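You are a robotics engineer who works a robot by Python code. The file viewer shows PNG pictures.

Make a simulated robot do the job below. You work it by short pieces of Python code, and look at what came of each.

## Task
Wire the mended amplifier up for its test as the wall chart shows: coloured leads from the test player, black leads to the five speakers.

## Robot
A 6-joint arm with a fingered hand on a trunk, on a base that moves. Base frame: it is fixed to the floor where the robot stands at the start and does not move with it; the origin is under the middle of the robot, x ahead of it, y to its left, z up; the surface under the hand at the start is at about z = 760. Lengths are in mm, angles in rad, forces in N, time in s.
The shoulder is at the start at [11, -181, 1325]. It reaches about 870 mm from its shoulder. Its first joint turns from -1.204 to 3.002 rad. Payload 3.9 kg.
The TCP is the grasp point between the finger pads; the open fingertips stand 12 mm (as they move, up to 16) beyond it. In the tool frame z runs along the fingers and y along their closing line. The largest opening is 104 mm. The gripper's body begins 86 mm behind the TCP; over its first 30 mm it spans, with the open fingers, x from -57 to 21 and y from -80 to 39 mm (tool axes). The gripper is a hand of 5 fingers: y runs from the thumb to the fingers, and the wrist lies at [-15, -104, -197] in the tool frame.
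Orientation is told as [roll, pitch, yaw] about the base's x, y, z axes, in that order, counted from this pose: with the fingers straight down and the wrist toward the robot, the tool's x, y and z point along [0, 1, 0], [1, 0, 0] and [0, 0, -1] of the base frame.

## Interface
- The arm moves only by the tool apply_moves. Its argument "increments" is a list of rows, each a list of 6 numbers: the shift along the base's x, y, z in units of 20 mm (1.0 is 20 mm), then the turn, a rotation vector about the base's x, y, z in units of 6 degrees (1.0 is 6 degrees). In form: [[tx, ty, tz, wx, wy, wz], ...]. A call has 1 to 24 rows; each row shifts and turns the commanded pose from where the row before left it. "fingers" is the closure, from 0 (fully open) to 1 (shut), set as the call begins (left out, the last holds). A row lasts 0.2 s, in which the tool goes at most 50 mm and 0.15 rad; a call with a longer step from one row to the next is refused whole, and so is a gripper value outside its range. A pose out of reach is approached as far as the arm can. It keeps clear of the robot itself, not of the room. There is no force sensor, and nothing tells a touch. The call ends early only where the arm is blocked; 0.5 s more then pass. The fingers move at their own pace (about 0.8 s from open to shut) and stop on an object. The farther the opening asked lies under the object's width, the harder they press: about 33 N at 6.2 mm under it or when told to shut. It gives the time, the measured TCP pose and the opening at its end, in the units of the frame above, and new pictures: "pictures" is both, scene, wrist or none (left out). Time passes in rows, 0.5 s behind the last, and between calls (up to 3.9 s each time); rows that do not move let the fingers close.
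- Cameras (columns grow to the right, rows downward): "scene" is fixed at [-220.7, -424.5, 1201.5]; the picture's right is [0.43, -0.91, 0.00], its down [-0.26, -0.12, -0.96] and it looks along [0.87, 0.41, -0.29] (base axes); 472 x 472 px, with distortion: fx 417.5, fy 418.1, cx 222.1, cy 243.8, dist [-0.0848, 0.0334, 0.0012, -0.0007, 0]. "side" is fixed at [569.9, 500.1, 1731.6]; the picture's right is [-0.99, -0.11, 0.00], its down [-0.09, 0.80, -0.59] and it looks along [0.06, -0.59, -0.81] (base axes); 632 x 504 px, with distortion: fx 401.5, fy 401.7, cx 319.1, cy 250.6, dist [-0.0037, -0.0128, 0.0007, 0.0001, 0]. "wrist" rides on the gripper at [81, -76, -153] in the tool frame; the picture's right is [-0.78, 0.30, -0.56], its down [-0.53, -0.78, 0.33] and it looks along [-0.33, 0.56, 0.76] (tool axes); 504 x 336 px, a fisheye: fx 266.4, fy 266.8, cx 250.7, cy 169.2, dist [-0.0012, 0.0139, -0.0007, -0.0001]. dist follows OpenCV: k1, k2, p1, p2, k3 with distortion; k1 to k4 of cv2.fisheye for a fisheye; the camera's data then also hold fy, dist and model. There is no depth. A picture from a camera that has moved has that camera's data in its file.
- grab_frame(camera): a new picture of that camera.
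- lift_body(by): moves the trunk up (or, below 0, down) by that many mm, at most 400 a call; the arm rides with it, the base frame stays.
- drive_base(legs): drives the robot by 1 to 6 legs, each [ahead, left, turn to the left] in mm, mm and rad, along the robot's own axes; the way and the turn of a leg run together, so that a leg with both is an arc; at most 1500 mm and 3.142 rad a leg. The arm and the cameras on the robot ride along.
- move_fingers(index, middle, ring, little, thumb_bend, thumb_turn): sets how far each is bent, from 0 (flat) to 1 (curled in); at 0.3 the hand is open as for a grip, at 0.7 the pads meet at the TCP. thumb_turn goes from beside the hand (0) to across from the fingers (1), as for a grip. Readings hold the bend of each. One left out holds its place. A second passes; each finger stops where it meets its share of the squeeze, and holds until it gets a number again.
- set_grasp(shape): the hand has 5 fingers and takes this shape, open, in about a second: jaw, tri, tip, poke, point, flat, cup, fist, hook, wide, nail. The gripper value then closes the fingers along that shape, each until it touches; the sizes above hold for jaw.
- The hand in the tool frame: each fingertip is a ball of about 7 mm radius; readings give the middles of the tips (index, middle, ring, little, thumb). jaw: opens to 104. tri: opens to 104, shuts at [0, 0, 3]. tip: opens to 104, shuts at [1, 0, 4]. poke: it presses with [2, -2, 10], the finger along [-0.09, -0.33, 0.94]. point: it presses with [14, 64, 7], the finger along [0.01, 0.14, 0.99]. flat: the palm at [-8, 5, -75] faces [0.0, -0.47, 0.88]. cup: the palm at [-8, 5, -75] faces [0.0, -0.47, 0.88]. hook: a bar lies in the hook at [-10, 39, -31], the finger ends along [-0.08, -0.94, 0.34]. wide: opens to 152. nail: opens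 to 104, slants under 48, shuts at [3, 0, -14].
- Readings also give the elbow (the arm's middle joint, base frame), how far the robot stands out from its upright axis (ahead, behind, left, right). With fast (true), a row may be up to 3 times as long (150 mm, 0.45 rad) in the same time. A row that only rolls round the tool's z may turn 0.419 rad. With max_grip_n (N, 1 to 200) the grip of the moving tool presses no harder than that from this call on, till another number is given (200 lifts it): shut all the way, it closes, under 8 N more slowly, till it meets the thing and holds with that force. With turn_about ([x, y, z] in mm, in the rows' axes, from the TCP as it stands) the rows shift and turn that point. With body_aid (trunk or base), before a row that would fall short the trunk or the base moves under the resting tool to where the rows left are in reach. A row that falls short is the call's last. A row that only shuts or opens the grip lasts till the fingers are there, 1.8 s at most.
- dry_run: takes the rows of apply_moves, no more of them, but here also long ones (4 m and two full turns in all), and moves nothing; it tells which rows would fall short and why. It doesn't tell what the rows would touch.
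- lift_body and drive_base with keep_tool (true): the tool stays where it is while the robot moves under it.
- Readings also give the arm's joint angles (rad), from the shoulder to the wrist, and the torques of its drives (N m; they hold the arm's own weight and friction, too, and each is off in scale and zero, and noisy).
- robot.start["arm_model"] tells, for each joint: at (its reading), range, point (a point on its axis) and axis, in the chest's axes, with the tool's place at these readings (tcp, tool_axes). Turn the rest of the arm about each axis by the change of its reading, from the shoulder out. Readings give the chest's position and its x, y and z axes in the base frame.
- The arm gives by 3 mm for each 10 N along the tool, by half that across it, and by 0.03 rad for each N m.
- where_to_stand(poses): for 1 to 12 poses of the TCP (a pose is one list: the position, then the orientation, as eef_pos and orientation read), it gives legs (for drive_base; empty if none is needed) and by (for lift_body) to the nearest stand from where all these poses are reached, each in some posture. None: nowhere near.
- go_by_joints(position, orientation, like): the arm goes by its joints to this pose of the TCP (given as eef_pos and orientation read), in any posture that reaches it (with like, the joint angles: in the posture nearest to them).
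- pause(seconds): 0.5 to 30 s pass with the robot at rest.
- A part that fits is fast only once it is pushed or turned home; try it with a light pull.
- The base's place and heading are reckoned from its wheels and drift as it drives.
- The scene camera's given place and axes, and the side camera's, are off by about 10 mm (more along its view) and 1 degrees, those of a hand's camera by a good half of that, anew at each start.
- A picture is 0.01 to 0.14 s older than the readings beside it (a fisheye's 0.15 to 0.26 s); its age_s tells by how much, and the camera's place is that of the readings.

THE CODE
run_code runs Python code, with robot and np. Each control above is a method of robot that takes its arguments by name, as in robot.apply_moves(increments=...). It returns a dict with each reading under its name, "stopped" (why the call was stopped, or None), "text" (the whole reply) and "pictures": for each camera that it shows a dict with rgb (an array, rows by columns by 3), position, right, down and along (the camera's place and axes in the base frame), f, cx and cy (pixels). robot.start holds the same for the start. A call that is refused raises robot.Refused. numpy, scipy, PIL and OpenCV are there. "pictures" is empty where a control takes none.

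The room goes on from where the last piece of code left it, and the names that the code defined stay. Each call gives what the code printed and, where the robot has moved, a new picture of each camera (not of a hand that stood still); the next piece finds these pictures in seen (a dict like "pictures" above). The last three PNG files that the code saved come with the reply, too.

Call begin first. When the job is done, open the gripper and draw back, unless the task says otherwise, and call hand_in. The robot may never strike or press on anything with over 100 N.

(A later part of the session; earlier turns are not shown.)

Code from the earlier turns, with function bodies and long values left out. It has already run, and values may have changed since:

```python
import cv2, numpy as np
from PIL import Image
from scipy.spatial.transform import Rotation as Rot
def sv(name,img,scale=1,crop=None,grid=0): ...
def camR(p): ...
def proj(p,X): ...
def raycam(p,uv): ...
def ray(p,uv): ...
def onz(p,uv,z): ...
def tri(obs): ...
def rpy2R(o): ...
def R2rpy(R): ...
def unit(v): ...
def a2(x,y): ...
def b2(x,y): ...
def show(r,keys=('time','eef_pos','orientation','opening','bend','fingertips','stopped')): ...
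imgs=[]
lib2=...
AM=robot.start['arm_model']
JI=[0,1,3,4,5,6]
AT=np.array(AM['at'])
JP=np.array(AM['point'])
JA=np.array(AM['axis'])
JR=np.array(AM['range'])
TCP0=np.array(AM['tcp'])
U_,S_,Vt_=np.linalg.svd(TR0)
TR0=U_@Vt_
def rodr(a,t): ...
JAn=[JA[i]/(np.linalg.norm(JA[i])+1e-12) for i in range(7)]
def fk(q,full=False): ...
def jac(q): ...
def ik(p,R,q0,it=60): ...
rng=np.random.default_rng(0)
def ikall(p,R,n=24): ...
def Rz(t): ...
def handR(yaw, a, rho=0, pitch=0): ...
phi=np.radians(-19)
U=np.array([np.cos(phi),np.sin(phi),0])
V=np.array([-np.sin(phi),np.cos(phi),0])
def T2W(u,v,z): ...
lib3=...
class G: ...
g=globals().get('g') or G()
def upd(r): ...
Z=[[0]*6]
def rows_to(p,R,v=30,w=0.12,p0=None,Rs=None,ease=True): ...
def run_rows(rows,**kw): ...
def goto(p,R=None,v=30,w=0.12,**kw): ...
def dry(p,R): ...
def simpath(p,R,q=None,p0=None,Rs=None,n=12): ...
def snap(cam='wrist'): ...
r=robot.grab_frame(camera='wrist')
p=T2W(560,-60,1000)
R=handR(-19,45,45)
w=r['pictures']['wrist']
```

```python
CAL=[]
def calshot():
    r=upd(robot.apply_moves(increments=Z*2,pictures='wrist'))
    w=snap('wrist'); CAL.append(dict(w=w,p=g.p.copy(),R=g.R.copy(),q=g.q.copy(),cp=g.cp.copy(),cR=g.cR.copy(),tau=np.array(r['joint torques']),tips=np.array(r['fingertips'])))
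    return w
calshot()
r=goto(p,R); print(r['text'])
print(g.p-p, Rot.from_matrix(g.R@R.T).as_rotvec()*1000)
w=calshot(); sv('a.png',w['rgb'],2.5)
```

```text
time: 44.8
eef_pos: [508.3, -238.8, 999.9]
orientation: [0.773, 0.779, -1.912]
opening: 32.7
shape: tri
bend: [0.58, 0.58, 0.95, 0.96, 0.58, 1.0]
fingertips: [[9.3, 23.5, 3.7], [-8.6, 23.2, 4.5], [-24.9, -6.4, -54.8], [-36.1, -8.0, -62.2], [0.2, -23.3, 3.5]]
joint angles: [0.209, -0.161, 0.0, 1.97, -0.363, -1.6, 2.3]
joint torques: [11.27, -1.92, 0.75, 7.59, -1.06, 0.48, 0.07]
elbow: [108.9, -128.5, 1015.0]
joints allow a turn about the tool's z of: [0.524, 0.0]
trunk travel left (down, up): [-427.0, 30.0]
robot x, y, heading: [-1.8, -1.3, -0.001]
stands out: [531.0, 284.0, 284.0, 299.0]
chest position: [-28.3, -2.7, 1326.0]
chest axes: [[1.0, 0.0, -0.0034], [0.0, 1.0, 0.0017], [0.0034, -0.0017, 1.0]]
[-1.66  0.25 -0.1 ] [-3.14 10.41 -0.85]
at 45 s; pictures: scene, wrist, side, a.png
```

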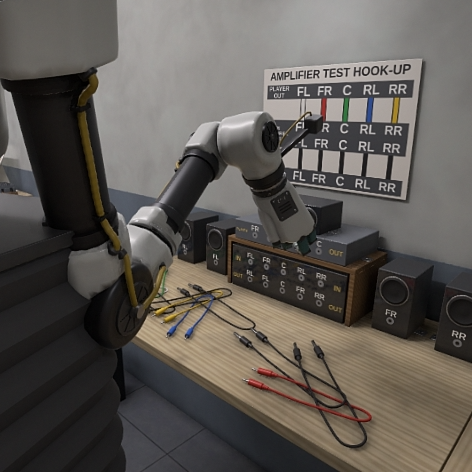

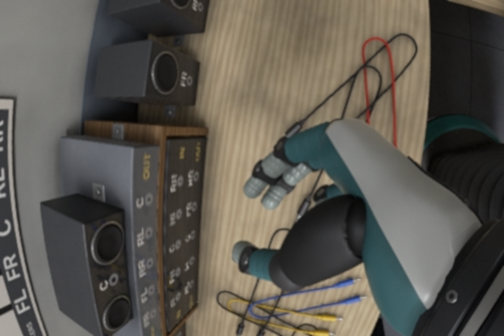

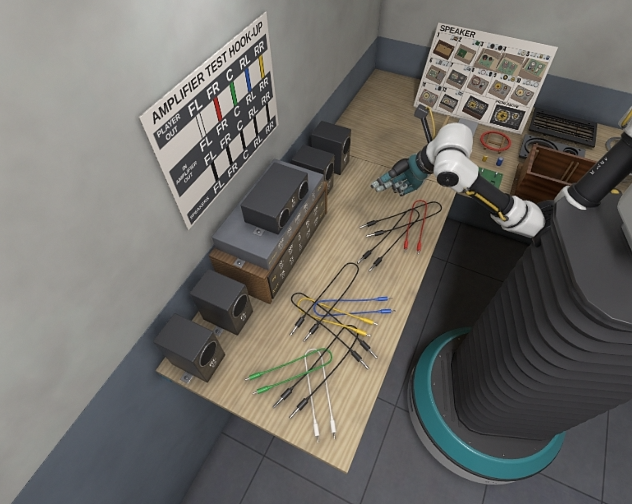

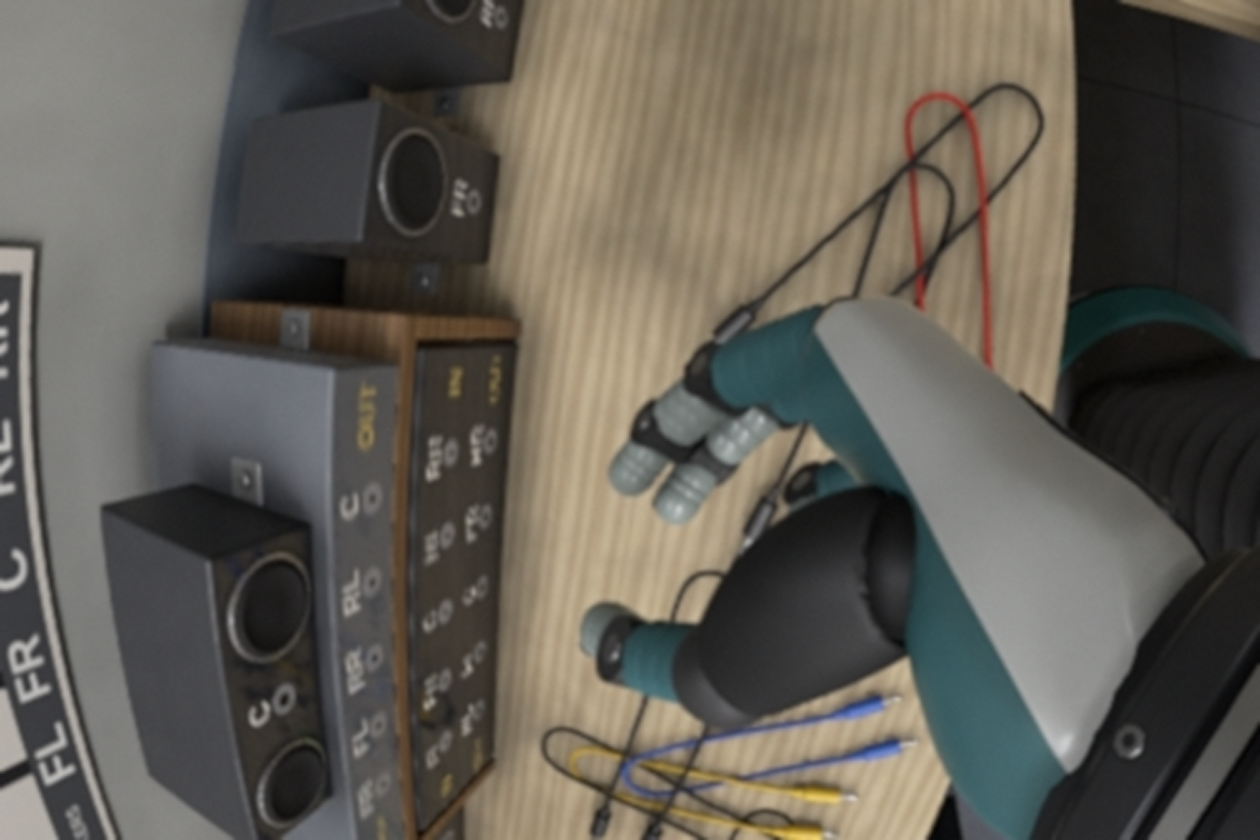

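```python
lib4 = r'''
def T2W(u,v,z): return u*U+v*V+np.array([0,0,z])+O
def W2T(X): X=np.array(X,float)-O; return np.stack([X@U,X@V,X[...,2]],-1)
# hand spheres in tool frame (x,y,z,r) for the tip shape
HS=np.array([[0,13,4,7.5],[0,-13,3,7.5],[2,28,-10,9],[0,-28,-12,10],[5,42,-32,11],[2,-35,-40,14],[8,30,-70,16],[0,-25,-75,22],
 [-10,30,-30,10],[-28,28,-38,10],[-46,26,-46,10],[-10,5,-36,9],[-27,3,-44,9],[-42,0,-50,9],[-40,25,-78,17],[-15,20,-78,20],[-17,-15,-100,40],[-15,-50,-128,42],[-15,-75,-160,45],[-15,-104,-197,58],
 [84,-81,-160,24],[60,-92,-178,14]],float)
def boxdist(Pt,b):
    lo=np.array(b[0::2],float);hi=np.array(b[1::2],float)
    d=np.maximum(lo-Pt,Pt-hi); return np.linalg.norm(np.maximum(d,0),axis=1)+np.minimum(d.max(1),0)
def body_pts(p,R,q=None,cp=None,cR=None):
    S=np.c_[HS[:,:3]@R.T+p,HS[:,3]]
    if q is not None:
        cp=g.cp if cp is None else cp; cR=g.cR if cR is None else cR
        _,_,pts,ax=fk(q,True); pts=pts@cR.T+cp; ax=ax@cR.T
        w5=pts[3]+ax[3]*206
        A=[np.r_[pts[2],65],np.r_[pts[3],50],np.r_[(pts[3]+w5)/2,42],np.r_[w5,52]]
        S=np.vstack([S,A])
    return S
def clear(p,R,q=None,skip=0,cp=None,cR=None,verbose=False):
    S=body_pts(p,R,q,cp,cR)[skip:]; T=W2T(S[:,:3]); best=(1e9,None,None)
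    for n,b in BOX.items():
        d=boxdist(T,b)-S[:,3]; i=d.argmin()
        if d[i]<best[0]: best=(round(float(d[i]),1),n,int(i+skip))
    return best
'''
open('lib4.py','w').write(lib4); exec(lib4)
O=np.zeros(3)
BOX=dict(table=(373,900,-1200,517,720,760),table2=(-600,900,-1200,-414,720,760),amp=(708,890,-112,250,760,897),player=(715,890,-85,225,890,945),spkC=(722,830,-20,155,940,1015),
 FL=(738,840,288,370,760,895),RL=(738,840,420,503,760,895),FR=(738,840,-232,-148,760,895),RR=(738,840,-365,-280,760,895),wall=(895,1000,-1500,1500,0,2500))
Rc_t=camR(CAL[-1]['w'])@CAL[-1]['R']; tc_t=CAL[-1]['R'].T@(CAL[-1]['w']['position']-CAL[-1]['p']); print(Rc_t,tc_t)
def lookat(C,X,roll,uv=(190,130)):
    # camera at C, sees X at pixel uv, rolled about that ray
    v=raycam(CAL[-1]['w'],uv)[0]@Rc_t; d=unit(X-C)
    def fr(a,ref): b=unit(np.cross(ref,a)); return np.array([a,b,np.cross(a,b)]).T
    R=rodr(d,roll)@fr(d,[0,0,1.])@fr(v,[0,-1,0.]).T
    return C-R@tc_t,R
def jmargin(q): return float(np.minimum(q-JR[:,0],JR[:,1]-q)[JI].min())
def iks(p,R,q0=None):
    return ik(g.cR.T@(p-g.cp),g.cR.T@R,g.q if q0 is None else q0)
for Ct in [(460,-60,980),(470,60,1000),(480,-150,1000),(500,0,1060)]:
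    C=T2W(*Ct);X=T2W(710,50,860)
    for roll in range(-180,180,30):
        p,R=lookat(C,X,np.radians(roll)); q,ok=iks(p,R)
        if ok: print(Ct,roll,W2T(p).round(),q[JI],clear(p,R,q))
```

```text
[[-0.78  0.3  -0.56]
 [-0.53 -0.78  0.33]
 [-0.33  0.55  0.76]] [  82.26  -77.06 -150.15]
(460, -60, 980) -180 [622. -64. 885.] [ 0.1   0.2   1.59  0.49 -0.53 -0.22] (61.2, 'amp', 2)
(460, -60, 980) -150 [601. -48. 857.] [ 0.05  0.16  1.53  0.52 -0.38  0.22] (70.4, 'amp', 4)
(460, -60, 980) -120 [581. -18. 843.] [ 0.01  0.07  1.47  0.43 -0.27  0.72] (62.1, 'table', 10)
(460, -60, 980) -90 [568.  18. 847.] [-0.   -0.07  1.42  0.15 -0.19  1.39] (39.5, 'table', 10)
(460, -60, 980) -60 [564.  50. 869.] [-0.01 -0.19  1.38 -0.28 -0.17  2.21] (44.2, 'table', 14)
(460, -60, 980) -30 [571.  70. 901.] [ 0.01 -0.29  1.43 -0.41 -0.28  2.76] (71.1, 'table', 14)
(460, -60, 980) 150 [638. -63. 920.] [ 0.17  0.17  1.66  0.39 -0.69 -0.67] (57.8, 'amp', 0)
(470, 60, 1000) -180 [602. -15. 889.] [ 0.14 -0.15  1.49 -0.62 -0.63  0.63] (76.9, 'amp', 2)
(470, 60, 1000) -150 [587.   9. 862.] [ 0.08 -0.17  1.37 -0.9  -0.49  1.43] (88.4, 'table', 1)
(470, 60, 1000) -120 [581.  45. 849.] [ 0.08 -0.2   1.21 -1.3  -0.45  2.35] (71.4, 'table', 10)
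(470, 60, 1000) 120 [639.  -6. 953.] [ 0.36 -0.24  1.45 -0.59 -0.87 -0.53] (53.9, 'player', 2)
(470, 60, 1000) 150 [621. -20. 922.] [ 0.24 -0.17  1.52 -0.54 -0.78 -0.01] (63.1, 'player', 4)
(480, -150, 1000) -180 [ 635. -107.  903.] [ 0.19  0.5   1.5   1.22 -0.71 -0.72] (56.1, 'player', 4)
(480, -150, 1000) -150 [610. -98. 875.] [ 0.13  0.48  1.46  1.33 -0.61 -0.35] (60.9, 'amp', 4)
(480, -150, 1000) -120 [582. -75. 861.] [ 0.04  0.42  1.49  1.3  -0.52  0.13] (78.4, 'amp', 4)
(480, -150, 1000) -90 [558. -45. 865.] [-0.05  0.3   1.59  1.09 -0.47  0.76] (57.9, 'table', 10)
(480, -150, 1000) -60 [545. -16. 886.] [-0.1   0.16  1.7   0.77 -0.5   1.45] (63.1, 'table', 14)
(480, -150, 1000) -30 [546.   6. 919.] [-0.11  0.02  1.8   0.51 -0.62  2.11] (89.8, 'table', 14)
(480, -150, 1000) 0 [561.  13. 953.] [-0.06 -0.06  1.89  0.36 -0.78  2.7 ] (134.9, 'table', 6)
(480, -150, 1000) 150 [ 650. -100.  938.] [ 0.23  0.46  1.6   1.03 -0.82 -1.05] (51.0, 'player', 0)
(500, 0, 1060) -180 [620. -43. 922.] [ 0.29  0.05  1.63  0.05 -1.06  0.12] (52.9, 'player', 4)
(500, 0, 1060) -150 [595. -25. 900.] [ 0.17  0.01  1.66 -0.03 -0.94  0.66] (74.0, 'player', 4)
(500, 0, 1060) -120 [576.   7. 889.] [ 0.1  -0.11  1.64 -0.19 -0.84  1.21] (93.8, 'amp', 4)
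(500, 0, 1060) -90 [571.  46. 892.] [ 0.08 -0.25  1.59 -0.39 -0.78  1.78] (98.6, 'table', 10)
(500, 0, 1060) -60 [579.  79. 909.] [ 0.13 -0.37  1.5  -0.58 -0.78  2.38] (103.9, 'table', 10)
(500, 0, 1060) 150 [647. -41. 951.] [ 0.42  0.02  1.56  0.03 -1.16 -0.41] (41.8, 'spkC', 9)
at 45 s; pictures: none, as the robot has not moved
```

```python
def safe_goto(p,R,minclear=25,skip=0,**kw):
    sp=simpath(p,R); p0=g.p.copy(); Rs=g.R.copy(); rv=Rot.from_matrix(R@Rs.T).as_rotvec()
    for i,(ok,q) in enumerate(sp):
        s=(i+1)/len(sp); c=clear(p0+(p-p0)*s,Rot.from_rotvec(rv*s).as_matrix()@Rs,q,skip)
        if not ok or c[0]<minclear: print('unsafe at',s,ok,c,q[JI]); return None
    t=dry(p,R)
    if not t.startswith('every row'): print(t); return None
    return goto(p,R,**kw)
seq=[((500,0,1060),-90),((500,0,1060),-120),((500,0,1060),-150),((490,0,1050),-180),((470,60,1000),-180),((470,60,1000),-150),((480,-150,1000),-150),((480,-150,1000),-120),((480,-150,1000),-90),((480,-150,1000),-60),((480,-150,1000),-30),((480,-150,1000),0)]
for Ct,roll in seq:
    p,R=lookat(T2W(*Ct),T2W(710,50,860),np.radians(roll))
    r=safe_goto(p,R)
    if r is None: continue
    w=calshot(); c=CAL[-1]
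    pf,Rf=fk(g.q)
    print(Ct,roll,'err',g.p-p,Rot.from_matrix(g.R@R.T).as_rotvec()*1000,'cam',g.R.T@(w['position']-g.p),Rot.from_matrix((camR(w)@g.R).T@Rc_t).as_rotvec()*1000,'fk',g.cR@pf+g.cp-g.p)
Image.fromarray(np.vstack([np.hstack([c['w']['rgb'] for c in CAL[2+i*3:5+i*3]]) for i in range((len(CAL)-2)//3)])).save('a.png')
```

```text
would fall short: row 1, 2, 3, 4, 5, 6, 7, 8, 9, 10, 11, 12 (row 1: the arm would meet the robot's body; short by 7.0 mm and 0.035 rad; no clear posture reaches the last pose from here; it does with the base 0.0 mm ahead and 100.0 to the left; it does with the tool turned by [0.157, -0.035, 0.209] rad about the base axes; with body_aid the robot looks for a place from which the rows are in reach)
fingertips at the last pose, as now bent (base frame): [[572.0, -160.0, 888.0], [561.0, -158.0, 874.0], [499.0, -161.0, 902.0], [487.0, -162.0, 897.0], [550.0, -120.0, 900.0]]
would fall short: row 5, 6, 7, 8, 9, 10, 11, 12 (row 5: the arm would meet the robot's body; short by 11.0 mm and 0.105 rad; the last pose is in reach with the trunk moved by -200.0 mm; with body_aid the robot looks for a place from which the rows are in reach)
fingertips at the last pose, as now bent (base frame): [[571.0, -192.0, 890.0], [561.0, -199.0, 877.0], [503.0, -212.0, 911.0], [492.0, -219.0, 908.0], [536.0, -161.0, 889.0]]
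(500, 0, 1060) -150 err [1.49 2.05 0.82] [6.08 4.81 2.38] cam [  81.85  -75.79 -151.17] [-4.38  0.38  0.88] fk [-0.27  2.86  2.31]
(490, 0, 1050) -180 err [-0.71 -0.3   0.01] [ 2.39 -0.52 -0.24] cam [  81.11  -76.38 -151.26] [-2.93 -1.9   1.98] fk [0.57 4.01 0.65]
(470, 60, 1000) -180 err [0.77 0.14 0.66] [-5.99 -4.14  4.39] cam [  82.76  -76.22 -150.43] [-1.07 -1.51  1.23] fk [-0.53  4.27  1.35]
would fall short: row 5, 6, 7, 8, 9, 11, 12 (row 5: the arm would meet the robot's body; short by 3.0 mm and 0.052 rad; another posture of the arm reaches the last pose; with body_aid the robot looks for a place from which the rows are in reach)
fingertips at the last pose, as now bent (base frame): [[579.0, -191.0, 870.0], [570.0, -204.0, 861.0], [509.0, -204.0, 891.0], [499.0, -212.0, 891.0], [545.0, -166.0, 852.0]]
goto err [18.59 76.44 12.36] r as the arm can: row 2 (row 2: the arm would meet the robot's body; short by 11.0 mm and 0.087 rad)
joints allow a turn about the tool's z of: [0.175, 0.0]
trunk travel left (down, up): [-427.0, 30.0]
robot x, y, heading: [-1.8, -1.3, -0.001]
stands out: [603.0, 284.0, 284.0, 284.0]
chest position: [-29.1, -2.0, 1325.2]
chest axes: [[1.0, 0.0, -0.0034], [0.0, 1.0, 0.0018], [0.0034, -0.0018, 1.0]]
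(480, -150, 1000) -150 err [18.69 76.04 12.06] [-436.12   86.05 -462.4 ] cam [  79.52  -75.35 -151.72] [-3.46  2.01  1.21] fk [-0.25  3.59  2.69]
would fall short: row 1, 2, 3, 4, 5, 6, 7, 8, 9, 10, 11, 12 (row 1: the arm would meet the robot's body; short by 5.0 mm and 0.07 rad; another posture of the arm reaches the last pose; with body_aid the robot looks for a place from which the rows are in reach)
fingertips at the last pose, as now bent (base frame): [[549.0, -263.0, 870.0], [547.0, -272.0, 855.0], [494.0, -313.0, 869.0], [489.0, -324.0, 863.0], [505.0, -250.0, 857.0]]
would fall short: row 1, 2, 3, 4, 5, 6, 7, 8, 9, 10, 11, 12 (row 1: the arm would meet the robot's body; short by 4.0 mm and 0.105 rad; another posture of the arm reaches the last pose; with body_aid the robot looks for a place from which the rows are in reach)
fingertips at the last pose, as now bent (base frame): [[536.0, -234.0, 868.0], [530.0, -236.0, 851.0], [471.0, -269.0, 859.0], [463.0, -275.0, 851.0], [496.0, -210.0, 871.0]]
would fall short: row 1, 2, 3, 4, 5, 6, 7, 8, 9, 10, 11, 12 (row 1: the arm would meet the robot's body; short by 5.0 mm and 0.157 rad; another posture of the arm reaches the last pose; with body_aid the robot looks for a place from which the rows are in reach)
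fingertips at the last pose, as now bent (base frame): [[531.0, -205.0, 881.0], [523.0, -198.0, 867.0], [459.0, -221.0, 873.0], [448.0, -221.0, 865.0], [499.0, -179.0, 902.0]]
would fall short: row 1, 2, 3, 4, 5, 6, 7, 8, 9, 10, 11, 12 (row 1: the arm would meet the robot's body; short by 6.0 mm and 0.175 rad; another posture of the arm reaches the last pose; with body_aid the robot looks for a place from which the rows are in reach)
fingertips at the last pose, as now bent (base frame): [[535.0, -184.0, 905.0], [527.0, -170.0, 897.0], [460.0, -182.0, 907.0], [449.0, -177.0, 902.0], [513.0, -164.0, 941.0]]
would fall short: row 10, 11, 12 (row 10: the arm would meet the robot's body; short by 3.0 mm and 0.122 rad; another posture of the arm reaches the last pose; with body_aid the robot looks for a place from which the rows are in reach)
fingertips at the last pose, as now bent (base frame): [[545.0, -177.0, 933.0], [540.0, -160.0, 934.0], [474.0, -164.0, 952.0], [464.0, -155.0, 952.0], [534.0, -172.0, 978.0]]
at 55 s; pictures: scene, wrist, side, a.png
```

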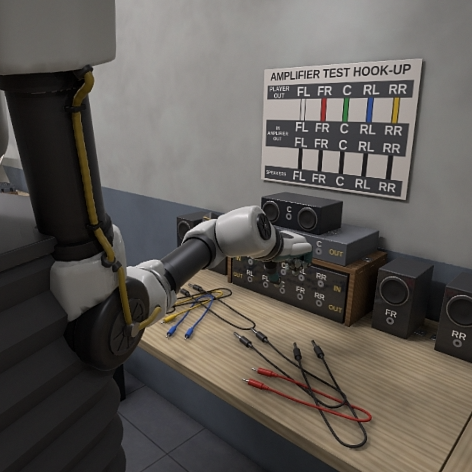

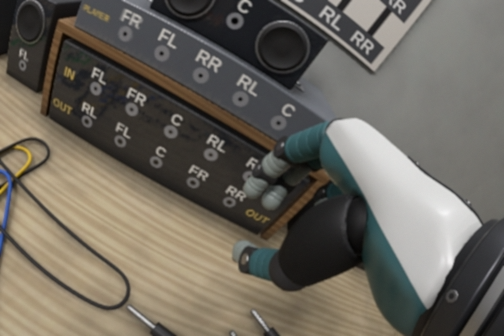

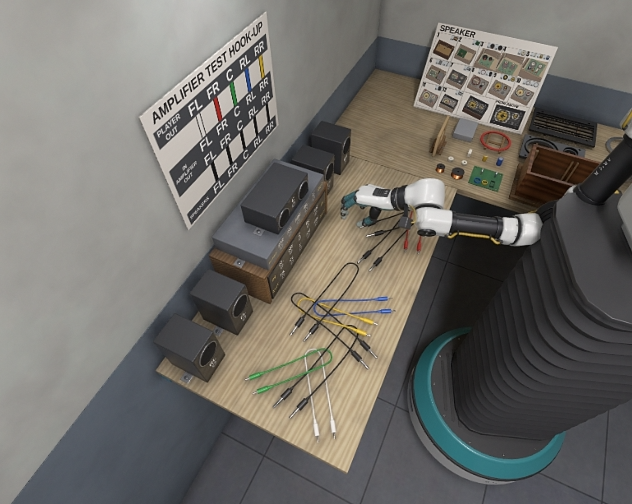

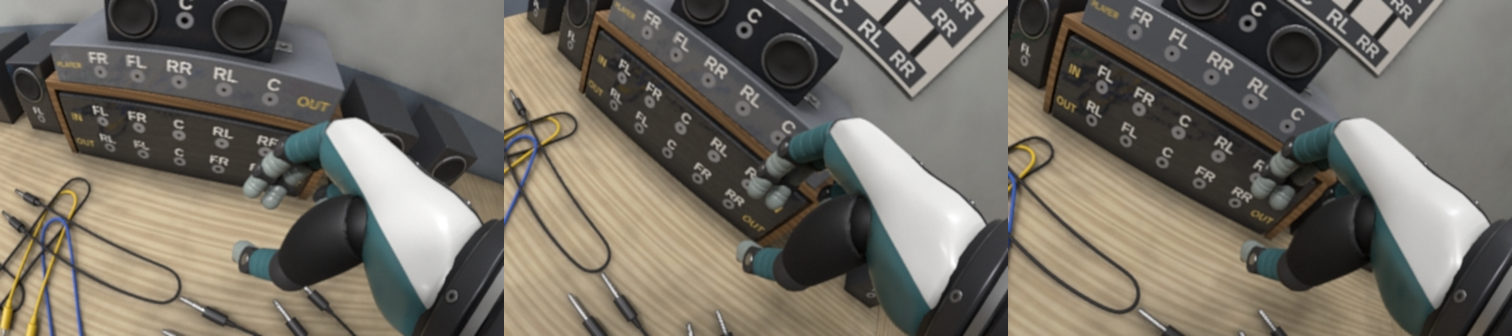

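```python
print(g.r['elbow'],g.q, fk(g.q,True)[2][2])
r=upd(robot.lift_body(by=-130,keep_tool=True)); print(r['text'])
def dryok(p,R): 
    t=dry(p,R); return t.startswith('every row'),t
for Ct in [(480,-150,1000),(500,-50,1000),(480,-60,950),(520,40,1020)]:
    C=T2W(*Ct);X=T2W(710,50,860)
    for roll in range(-210,60,30):
        p,R=lookat(C,X,np.radians(roll)); q,ok=iks(p,R)
        if ok: print(Ct,roll,W2T(p).round(),q[JI],clear(p,R,q),fk(q,True)[2][2].round(),dryok(p,R)[0])
```

```text
[84.1, -141.0, 1005.9] [ 0.13 -0.13  0.    1.53 -0.5  -0.63  0.55] [ 113.06 -134.77 -319.65]
time: 55.6
eef_pos: [563.3, -215.2, 886.7]
orientation: [0.121, -0.419, -0.349]
opening: 32.7
shape: tri
bend: [0.58, 0.58, 0.95, 0.96, 0.58, 1.0]
fingertips: [[9.3, 23.5, 3.7], [-8.6, 23.2, 4.5], [-24.9, -6.4, -54.8], [-36.1, -8.0, -62.2], [0.2, -23.3, 3.5]]
joint angles: [0.133, -0.129, 0.0, 1.527, -0.496, -0.63, 0.546]
joint torques: [11.1, -1.98, 0.69, 8.92, -1.15, 0.89, 0.14]
elbow: [84.1, -141.0, 1005.9]
out of reach, approached as far as the arm can: row 1
trunk travel left (down, up): [-427.0, 30.0]
robot x, y, heading: [-1.8, -1.3, -0.001]
stands out: [603.0, 284.0, 284.0, 284.0]
chest position: [-29.0, -1.9, 1325.2]
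chest axes: [[1.0, 0.0, -0.0035], [0.0, 1.0, 0.0017], [0.0035, -0.0017, 1.0]]
(480, -150, 1000) -210 [ 650. -100.  938.] [ 0.24  0.46  1.6   1.03 -0.82 -1.05] (51.0, 'player', 0) [ 138. -325. -279.] False
(480, -150, 1000) -180 [ 635. -107.  903.] [ 0.2   0.5   1.5   1.22 -0.72 -0.72] (56.1, 'player', 4) [ 126. -335. -277.] False
(480, -150, 1000) -150 [610. -98. 875.] [ 0.13  0.48  1.46  1.33 -0.62 -0.35] (60.9, 'amp', 4) [ 107. -331. -284.] False
(480, -150, 1000) -120 [582. -75. 861.] [ 0.04  0.42  1.49  1.3  -0.53  0.13] (78.4, 'amp', 4) [  82. -312. -298.] False
(480, -150, 1000) -90 [558. -45. 865.] [-0.04  0.31  1.59  1.09 -0.47  0.76] (57.9, 'table', 10) [  56. -277. -314.] False
(480, -150, 1000) -60 [545. -16. 886.] [-0.1   0.16  1.7   0.77 -0.5   1.46] (63.1, 'table', 14) [  37. -230. -326.] False
(480, -150, 1000) -30 [546.   6. 919.] [-0.11  0.03  1.8   0.51 -0.62  2.11] (89.8, 'table', 14) [  35. -186. -330.] False
(480, -150, 1000) 0 [561.  13. 953.] [-0.06 -0.05  1.89  0.36 -0.79  2.71] (134.9, 'table', 6) [  51. -159. -330.] False
(480, -150, 1000) 30 [586.   4. 982.] [ 0.04 -0.04  1.93  0.34 -0.95 -2.99] (121.1, 'player', 0) [  83. -163. -327.] False
(500, -50, 1000) -210 [670. -51. 920.] [ 0.35  0.16  1.5   0.4  -0.84 -0.7 ] (25.2, 'player', 2) [ 179. -229. -295.] True
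(500, -50, 1000) -180 [650. -55. 887.] [ 0.26  0.2   1.48  0.48 -0.71 -0.23] (29.1, 'player', 10) [ 152. -243. -304.] True
(500, -50, 1000) -150 [626. -41. 861.] [ 0.18  0.17  1.46  0.47 -0.57  0.26] (40.7, 'amp', 4) [ 126. -233. -314.] True
(500, -50, 1000) -120 [603. -12. 848.] [ 0.11  0.08  1.44  0.35 -0.47  0.8 ] (62.8, 'amp', 4) [ 106. -203. -323.] False
(500, -50, 1000) -90 [589.  23. 852.] [ 0.08 -0.05  1.43  0.12 -0.41  1.42] (49.1, 'table', 10) [  95. -162. -326.] False
(500, -50, 1000) -60 [586.  56. 872.] [ 0.08 -0.18  1.42 -0.13 -0.42  2.06] (55.2, 'table', 10) [  95. -120. -321.] False
(500, -50, 1000) -30 [597.  78. 902.] [ 0.12 -0.28  1.44 -0.29 -0.52  2.64] (82.0, 'table', 14) [ 106.  -87. -311.] False
(500, -50, 1000) 30 [641.  68. 962.] [ 0.29 -0.31  1.5  -0.26 -0.82 -2.65] (63.6, 'player', 0) [ 158.  -77. -292.] False
(480, -60, 950) -210 [662. -55. 903.] [ 0.22  0.18  1.52  0.55 -0.55 -0.84] (30.5, 'amp', 0) [ 140. -236. -309.] True
(480, -60, 950) -180 [648. -56. 866.] [ 0.18  0.22  1.43  0.75 -0.41 -0.49] (35.1, 'amp', 10) [ 128. -248. -310.] False
(480, -60, 950) -150 [629. -40. 837.] [ 0.15  0.2   1.35  0.94 -0.29 -0.19] (45.3, 'amp', 4) [ 118. -242. -314.] False
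(480, -60, 950) -120 [609. -10. 823.] [ 0.12  0.12  1.3   1.02 -0.19  0.18] (40.1, 'table', 10) [ 110. -218. -320.] False
(480, -60, 950) -90 [594.  25. 827.] [ 0.1  -0.    1.28  0.78 -0.12  0.81] (16.8, 'table', 10) [ 103. -177. -324.] False
(480, -60, 950) 30 [624.  60. 948.] [ 0.16 -0.3   1.5  -0.2  -0.5  -2.68] (77.9, 'player', 0) [ 121.  -81. -306.] False
(520, 40, 1020) -210 [662. -27. 917.] [ 0.44 -0.06  1.36 -0.24 -0.95 -0.18] (17.1, 'player', 4) [ 207. -158. -285.] True
(520, 40, 1020) -180 [637. -23. 888.] [ 0.31 -0.05  1.42 -0.26 -0.84  0.37] (34.3, 'player', 4) [ 170. -161. -304.] True
(520, 40, 1020) -150 [616.  -1. 864.] [ 0.22 -0.1   1.4  -0.39 -0.72  0.98] (50.9, 'amp', 4) [ 141. -144. -313.] True
(520, 40, 1020) -120 [605.  34. 853.] [ 0.18 -0.18  1.3  -0.63 -0.62  1.67] (73.2, 'amp', 4) [ 128. -117. -313.] False
(520, 40, 1020) -90 [606.  72. 856.] [ 0.21 -0.26  1.17 -0.89 -0.59  2.4 ] (60.4, 'table', 10) [ 135.  -91. -305.] False
(520, 40, 1020) 30 [687.  95. 954.] [ 0.64 -0.35  0.89 -0.79 -0.89 -1.86] (17.1, 'player', 0) [ 249.  -65. -231.] False
at 56 s; pictures: scene, wrist, side
```

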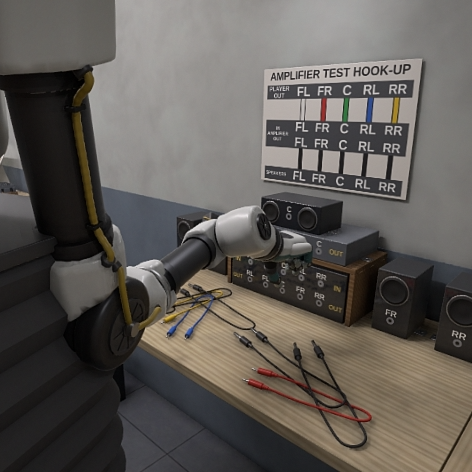

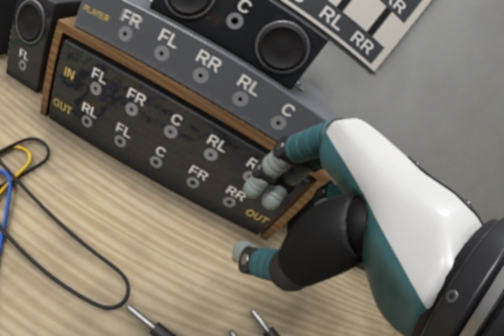

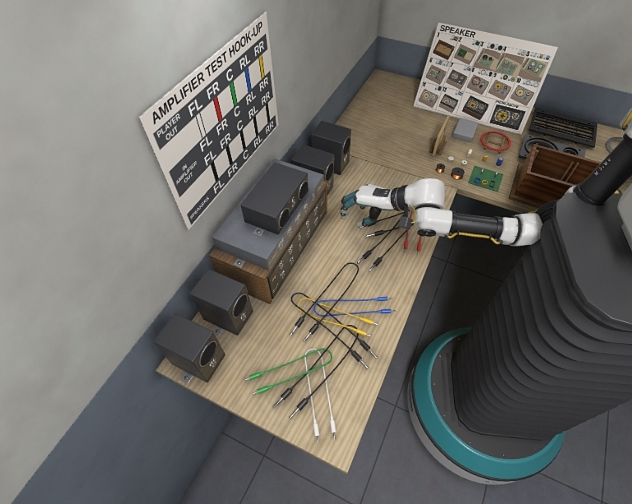

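```python
p,R=lookat(T2W(500,-50,1000),T2W(710,50,860),np.radians(-180))
r=safe_goto(p,R); 
if r: calshot()
p,R=lookat(T2W(480,-50,1130),T2W(710,50,900),np.radians(-180))
r=safe_goto(p,R); 
if r: calshot()
r=upd(robot.lift_body(by=-130,keep_tool=True)); print(r['text'])
calshot()
for Ct in [(480,-150,1000),(500,-50,1000),(480,-60,950),(520,40,1020)]:
    C=T2W(*Ct);X=T2W(710,50,860)
    for roll in range(-210,60,30):
        p,R=lookat(C,X,np.radians(roll)); q,ok=iks(p,R)
        if ok: print(Ct,roll,W2T(p).round(),q[JI],clear(p,R,q),fk(q,True)[2][2].round(),dryok(p,R)[0])
```

```text
time: 63.0
eef_pos: [551.9, -264.6, 992.4]
orientation: [0.079, -0.211, 0.081]
opening: 32.7
shape: tri
bend: [0.58, 0.58, 0.95, 0.96, 0.58, 1.0]
fingertips: [[9.3, 23.5, 3.7], [-8.6, 23.2, 4.5], [-24.9, -6.4, -54.8], [-36.1, -8.0, -62.2], [0.2, -23.3, 3.5]]
joint angles: [0.571, 0.3, 0.0, 2.07, 0.405, -1.679, 0.15]
joint torques: [14.06, 3.71, 0.7, 6.16, -0.67, 0.92, 0.1]
elbow: [208.4, -278.6, 928.4]
trunk travel left (down, up): [-297.0, 160.0]
robot x, y, heading: [-1.8, -1.3, -0.001]
stands out: [607.0, 284.0, 284.0, 350.0]
chest position: [-9.0, -2.6, 1192.1]
chest axes: [[0.9976, 0.0002, -0.0699], [0.0, 1.0, 0.0026], [0.0699, -0.0026, 0.9976]]
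(480, -150, 1000) -210 [ 650. -100.  938.] [ 0.33  0.65  1.93  0.98 -0.99 -0.66] (51.0, 'player', 0) [ 153. -376. -238.] True
(480, -150, 1000) -180 [ 635. -107.  903.] [ 0.21  0.71  1.88  1.07 -0.81 -0.23] (56.1, 'player', 4) [ 122. -392. -237.] True
(480, -150, 1000) -150 [610. -98. 875.] [ 0.09  0.69  1.89  1.06 -0.67  0.24] (60.9, 'amp', 4) [  92. -388. -248.] True
(480, -150, 1000) -120 [582. -75. 861.] [-0.02  0.6   1.95  0.91 -0.6   0.79] (78.4, 'amp', 4) [  64. -363. -272.] True
(480, -150, 1000) -90 [558. -45. 865.] [-0.08  0.43  2.03  0.69 -0.65  1.35] (57.9, 'table', 10) [  44. -316. -300.] True
(480, -150, 1000) -60 [545. -16. 886.] [-0.09  0.23  2.13  0.49 -0.79  1.87] (63.1, 'table', 14) [  40. -251. -322.] True
(480, -150, 1000) -30 [546.   6. 919.] [-0.03  0.02  2.22  0.34 -1.    2.34] (89.8, 'table', 14) [  60. -185. -330.] True
(480, -150, 1000) 0 [561.  13. 953.] [ 0.09 -0.1   2.26  0.24 -1.22  2.84] (134.9, 'table', 6) [ 100. -143. -323.] False
(480, -150, 1000) 30 [586.   4. 982.] [ 0.25 -0.07  2.25  0.25 -1.39 -2.86] (121.1, 'player', 0) [ 149. -153. -311.] False
(500, -50, 1000) -210 [670. -51. 920.] [ 0.48  0.21  1.84  0.36 -1.23 -0.53] (25.2, 'player', 2) [ 217. -247. -270.] True
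(500, -50, 1000) -180 [650. -55. 887.] [ 0.35  0.28  1.86  0.41 -1.07 -0.  ] (29.1, 'player', 10) [ 176. -269. -287.] True
(500, -50, 1000) -150 [626. -41. 861.] [ 0.22  0.25  1.89  0.36 -0.94  0.51] (40.7, 'amp', 4) [ 139. -258. -305.] True
(500, -50, 1000) -120 [603. -12. 848.] [ 0.13  0.12  1.91  0.22 -0.87  1.  ] (62.8, 'amp', 4) [ 113. -215. -320.] True
(500, -50, 1000) -90 [589.  23. 852.] [ 0.1  -0.08  1.92  0.05 -0.86  1.47] (49.1, 'table', 10) [ 102. -152. -324.] False
(500, -50, 1000) -60 [586.  56. 872.] [ 0.12 -0.28  1.91 -0.13 -0.88  1.94] (55.2, 'table', 10) [ 107.  -87. -311.] False
(480, -60, 950) -210 [662. -55. 903.] [ 0.3   0.24  1.9   0.4  -0.9  -0.56] (30.5, 'amp', 0) [ 164. -257. -295.] True
(480, -60, 950) -180 [648. -56. 866.] [ 0.21  0.29  1.85  0.46 -0.72 -0.06] (35.1, 'amp', 10) [ 134. -272. -302.] True
(480, -60, 950) -150 [629. -40. 837.] [ 0.12  0.24  1.81  0.43 -0.57  0.41] (45.3, 'amp', 4) [ 109. -255. -314.] True
(480, -60, 950) -120 [609. -10. 823.] [ 0.07  0.11  1.78  0.32 -0.49  0.89] (40.1, 'table', 10) [  92. -213. -324.] True
(480, -60, 950) -90 [594.  25. 827.] [ 0.04 -0.06  1.77  0.15 -0.46  1.4 ] (16.8, 'table', 10) [  83. -158. -327.] False
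(480, -60, 950) -60 [587.  57. 849.] [ 0.05 -0.23  1.79 -0.03 -0.49  1.91] (19.7, 'table', 14) [  84. -101. -319.] False
(480, -60, 950) -30 [591.  75. 883.] [ 0.08 -0.38  1.82 -0.17 -0.59  2.41] (47.4, 'table', 14) [  96.  -54. -302.] False
(520, 40, 1020) -210 [662. -27. 917.] [ 0.6  -0.08  1.69 -0.22 -1.37 -0.27] (17.1, 'player', 4) [ 251. -151. -253.] True
(520, 40, 1020) -180 [637. -23. 888.] [ 0.45 -0.07  1.79 -0.22 -1.28  0.25] (34.3, 'player', 4) [ 211. -153. -282.] True
(520, 40, 1020) -150 [616.  -1. 864.] [ 0.33 -0.15  1.82 -0.33 -1.16  0.78] (50.9, 'amp', 4) [ 173. -127. -299.] True
(520, 40, 1020) -120 [605.  34. 853.] [ 0.26 -0.29  1.78 -0.5  -1.03  1.32] (73.2, 'amp', 4) [ 149.  -83. -298.] False
at 64 s; pictures: scene, wrist, side
```

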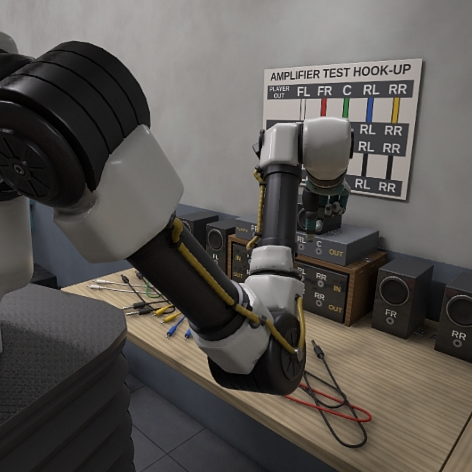

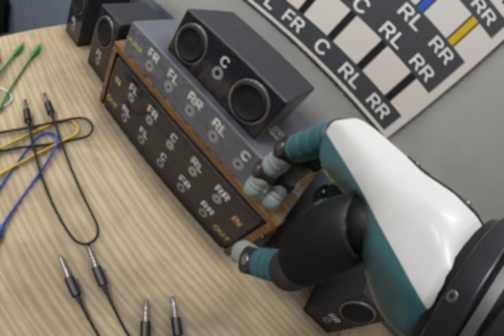

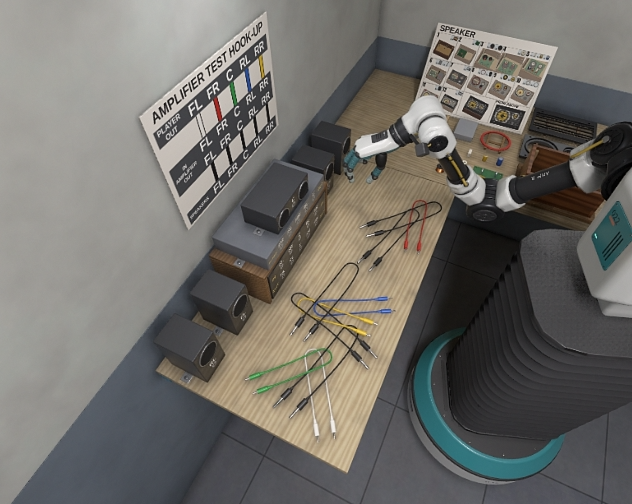

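```python
n0=len(CAL)
seq=[((480,-150,1000),-210),((480,-150,1000),-180),((480,-150,1000),-150),((480,-150,1000),-120),((480,-150,1000),-90),((480,-150,1000),-60),((480,-150,1000),-30),((480,-100,970),-100),((480,-60,950),-120),((480,-60,950),-150),((470,-60,950),-190),((510,40,1020),-150)]
for Ct,roll in seq:
    p,R=lookat(T2W(*Ct),T2W(710,50,860),np.radians(roll))
    r=safe_goto(p,R)
    if r is None: continue
    w=calshot(); c=CAL[-1]
    pf,Rf=fk(g.q)
    print(Ct,roll,'err',g.p-p,Rot.from_matrix(g.R@R.T).as_rotvec()*1000,'cam',g.R.T@(w['position']-g.p),Rot.from_matrix((camR(w)@g.R).T@Rc_t).as_rotvec()*1000,'fk',g.cR@pf+g.cp-g.p)
def mosaic(name,ims,cols=3):
    ims=list(ims)
    while len(ims)%cols: ims.append(np.zeros_like(ims[0]))
    Image.fromarray(np.vstack([np.hstack(ims[i:i+cols]) for i in range(0,len(ims),cols)])).save(name)
mosaic('a.png',[c['w']['rgb'] for c in CAL[n0:]])
```

```text
(480, -150, 1000) -210 err [-0.19 -0.81 -1.31] [2.52 2.74 0.89] cam [  79.91  -77.46 -152.63] [-0.23 -0.01 -0.92] fk [0.58 3.76 4.63]
(480, -150, 1000) -180 err [ 1.62 -0.34  0.07] [-5.62 -1.11 -0.37] cam [  81.84  -77.72 -151.91] [-2.64  0.56  0.05] fk [-0.55  4.59  3.66]
(480, -150, 1000) -150 err [-0.81 -0.36  0.36] [ 2.7  -0.27 -1.35] cam [  80.48  -78.26 -152.15] [-1.14 -0.44  0.17] fk [0.06 4.4  3.73]
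(480, -150, 1000) -120 err [-1.92 -0.19  0.42] [-0.44  4.27  3.47] cam [  81.55  -75.68 -151.41] [-4.04 -0.5   0.3 ] fk [0.07 4.51 1.63]
(480, -150, 1000) -90 err [ 0.56 -0.61 -0.04] [-6.81 -7.81 -0.76] cam [  80.26  -75.32 -152.26] [-6.29  0.52  2.79] fk [1.2  4.53 2.38]
(480, -150, 1000) -60 err [0.24 0.2  0.54] [ 4.72  4.09 -5.76] cam [  81.25  -75.15 -150.39] [-0.97 -2.37  1.5 ] fk [2.31 5.41 2.63]
(480, -150, 1000) -30 err [-0.45  0.3   0.3 ] [-14.75  -3.25   8.69] cam [  81.21  -73.93 -152.58] [-2.1  -2.36  0.69] fk [0.38 3.64 1.39]
(480, -100, 970) -100 err [-0.22 -0.64 -2.1 ] [ 4.28 -2.52  4.71] cam [  80.87  -75.2  -151.41] [-2.13 -3.69  0.67] fk [-0.02  3.47  2.  ]
(480, -60, 950) -120 err [0.5  0.15 0.89] [-4.13  1.48  0.15] cam [  80.01  -74.1  -151.49] [-2.24 -1.64 -1.62] fk [-0.96  3.84  1.1 ]
(480, -60, 950) -150 err [ 0.43  0.63 -0.79] [ 0.55 -1.   -2.34] cam [  79.39  -77.11 -152.25] [-3.1  -2.62  1.83] fk [-1.    3.85  3.62]
(470, -60, 950) -190 err [ 0.11 -0.4  -0.18] [ 2.73  0.49 -4.72] cam [  80.66  -77.18 -151.33] [-3.17  0.5   0.34] fk [0.36 4.97 3.81]
would fall short: row 12 (row 12: the arm would meet the robot's body; short by 3.0 mm and 0.052 rad; the last pose is in reach with the trunk moved by 50.0 mm; with body_aid the robot looks for a place from which the rows are in reach)
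fingertips at the last pose, as now bent (base frame): [[599.0, -208.0, 872.0], [590.0, -221.0, 863.0], [534.0, -228.0, 901.0], [525.0, -237.0, 902.0], [560.0, -185.0, 860.0]]
at 90 s; pictures: scene, wrist, side, a.png
```

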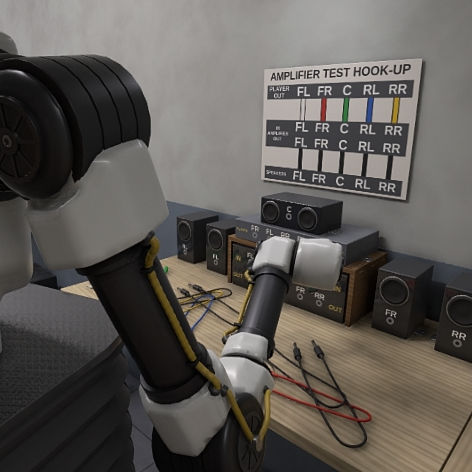

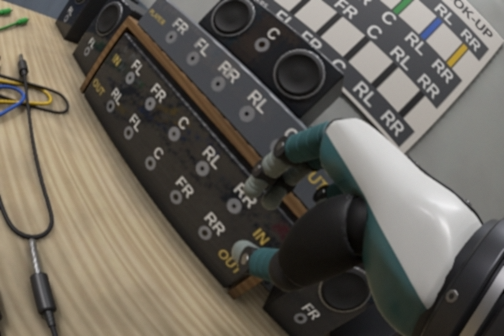

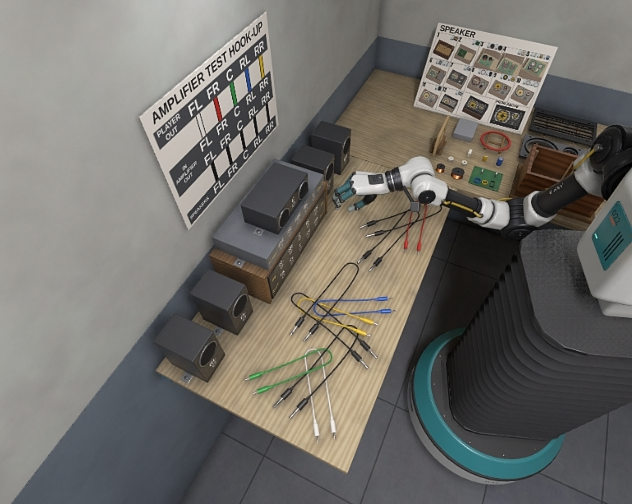

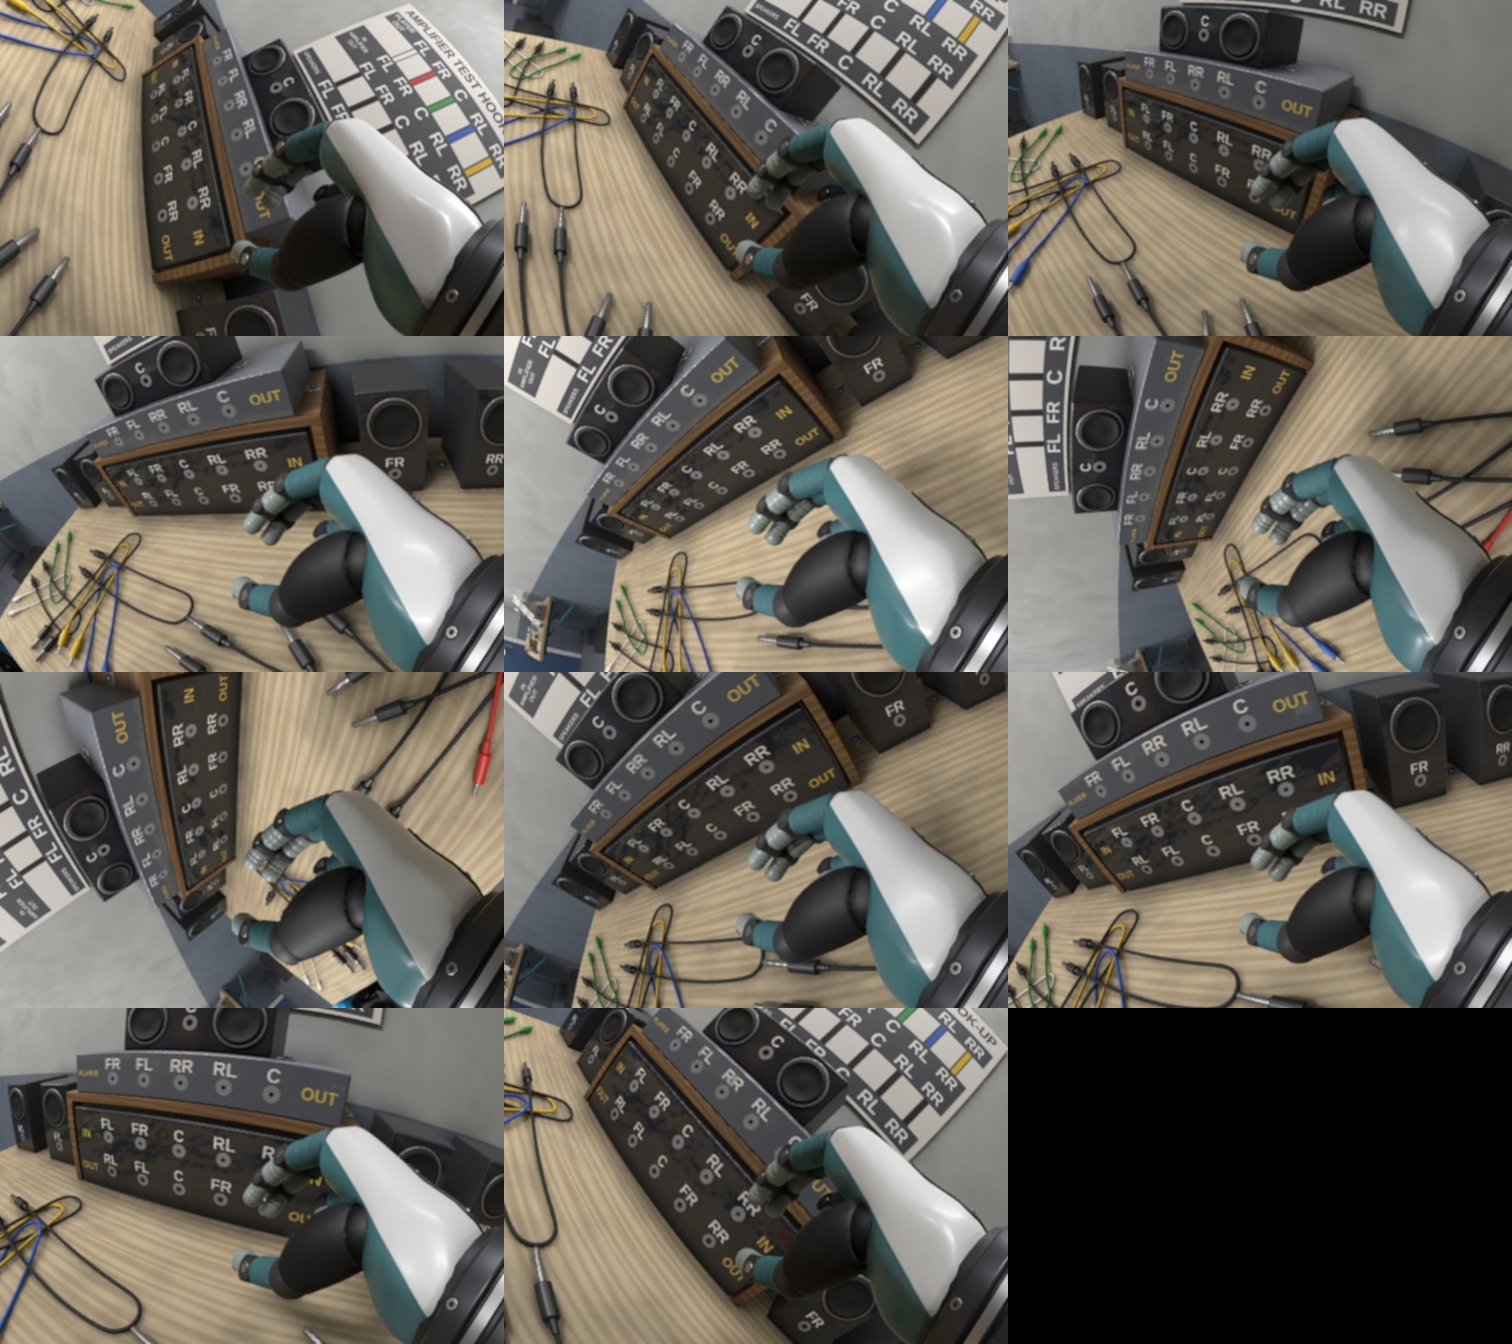

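```python
W=lambda i:CAL[i]['w']
ob={'oC':[(n0+9,(179,179)),(n0+3,(202,166)),(n0,(157,146))],
'iC':[(n0+9,(179,143)),(n0+3,(187,138)),(n0,(189,129))],
'iRL':[(n0+9,(223,151)),(n0+3,(221,133)),(n0,(197,163))],
'iRR':[(n0+3,(260,129)),(n0,(204,203)),(n0+8,(274,117))],
'oFR':[(n0+9,(219,189)),(n0+3,(235,162)),(n0,(159,179))],
'pC':[(n0+9,(271,86)),(n0+3,(228,74)),(n0+8,(239,51))],
'pRL':[(n0+3,(191,82)),(n0,(235,137)),(n0+9,(224,78))],
'sC':[(n0+3,(145,45)),(n0,(276,87)),(n0+9,(190,14))],
'sFR':[(n0+3,(393,138)),(n0+8,(412,108)),(n0+10,(303,319))],
'sRR':[(n0+3,(493,136)),(n0+8,(494,88)),(1,(200,6))],
'sFL':[(n0+9,(59,140)),(2,(41,120)),(4,(23,66))]}
for k,v in ob.items():
    X,e=tri([(W(i),uv) for i,uv in v]); print(k,W2T(X),e)
def rect(w,org,e1,e2,n1,n2,res,interp=cv2.INTER_CUBIC):
    a,b=np.meshgrid((np.arange(n1)-(n1-1)/2)*res,(np.arange(n2)-(n2-1)/2)*res)
    X=org+a[...,None]*e1+b[...,None]*e2
    uv=proj(w,X.reshape(-1,3)).reshape(n2,n1,2).astype(np.float32)
    return cv2.remap(w['rgb'],uv[...,0],uv[...,1],interp,borderMode=cv2.BORDER_CONSTANT)
UP=np.array([0,0,1.])
mosaic('a.png',[rect(W(i),T2W(715,65,870),-V,-UP,1400,750,0.3) for i in (n0+9,n0+8)],1)
```

```text
oC [714.26  59.66 798.61] [0.8, 2.7, 3.4]
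iC [722.78  65.35 843.46] [5.7, 3.5, 7.5]
iRL [729.81  15.9  841.56] [5.7, 4.5, 9.3]
iRR [737.99 -34.01 837.77] [6.2, 8.7, 2.7]
oFR [725.22  14.77 790.79] [0.4, 1.4, 1.7]
pC [720.08 -26.65 914.85] [1.9, 1.7, 0.2]
pRL [719.18  17.48 915.27] [4.1, 3.4, 1.0]
sC [729.68  64.27 976.18] [1.6, 1.5, 1.5]
sFR [ 737.22 -190.25  802.87] [0.6, 2.0, 2.3]
sRR [ 750.65 -330.16  793.24] [2.8, 1.6, 1.8]
sFL [746.45 313.03 794.06] [3.6, 7.2, 6.5]
at 90 s; pictures: a.png
```

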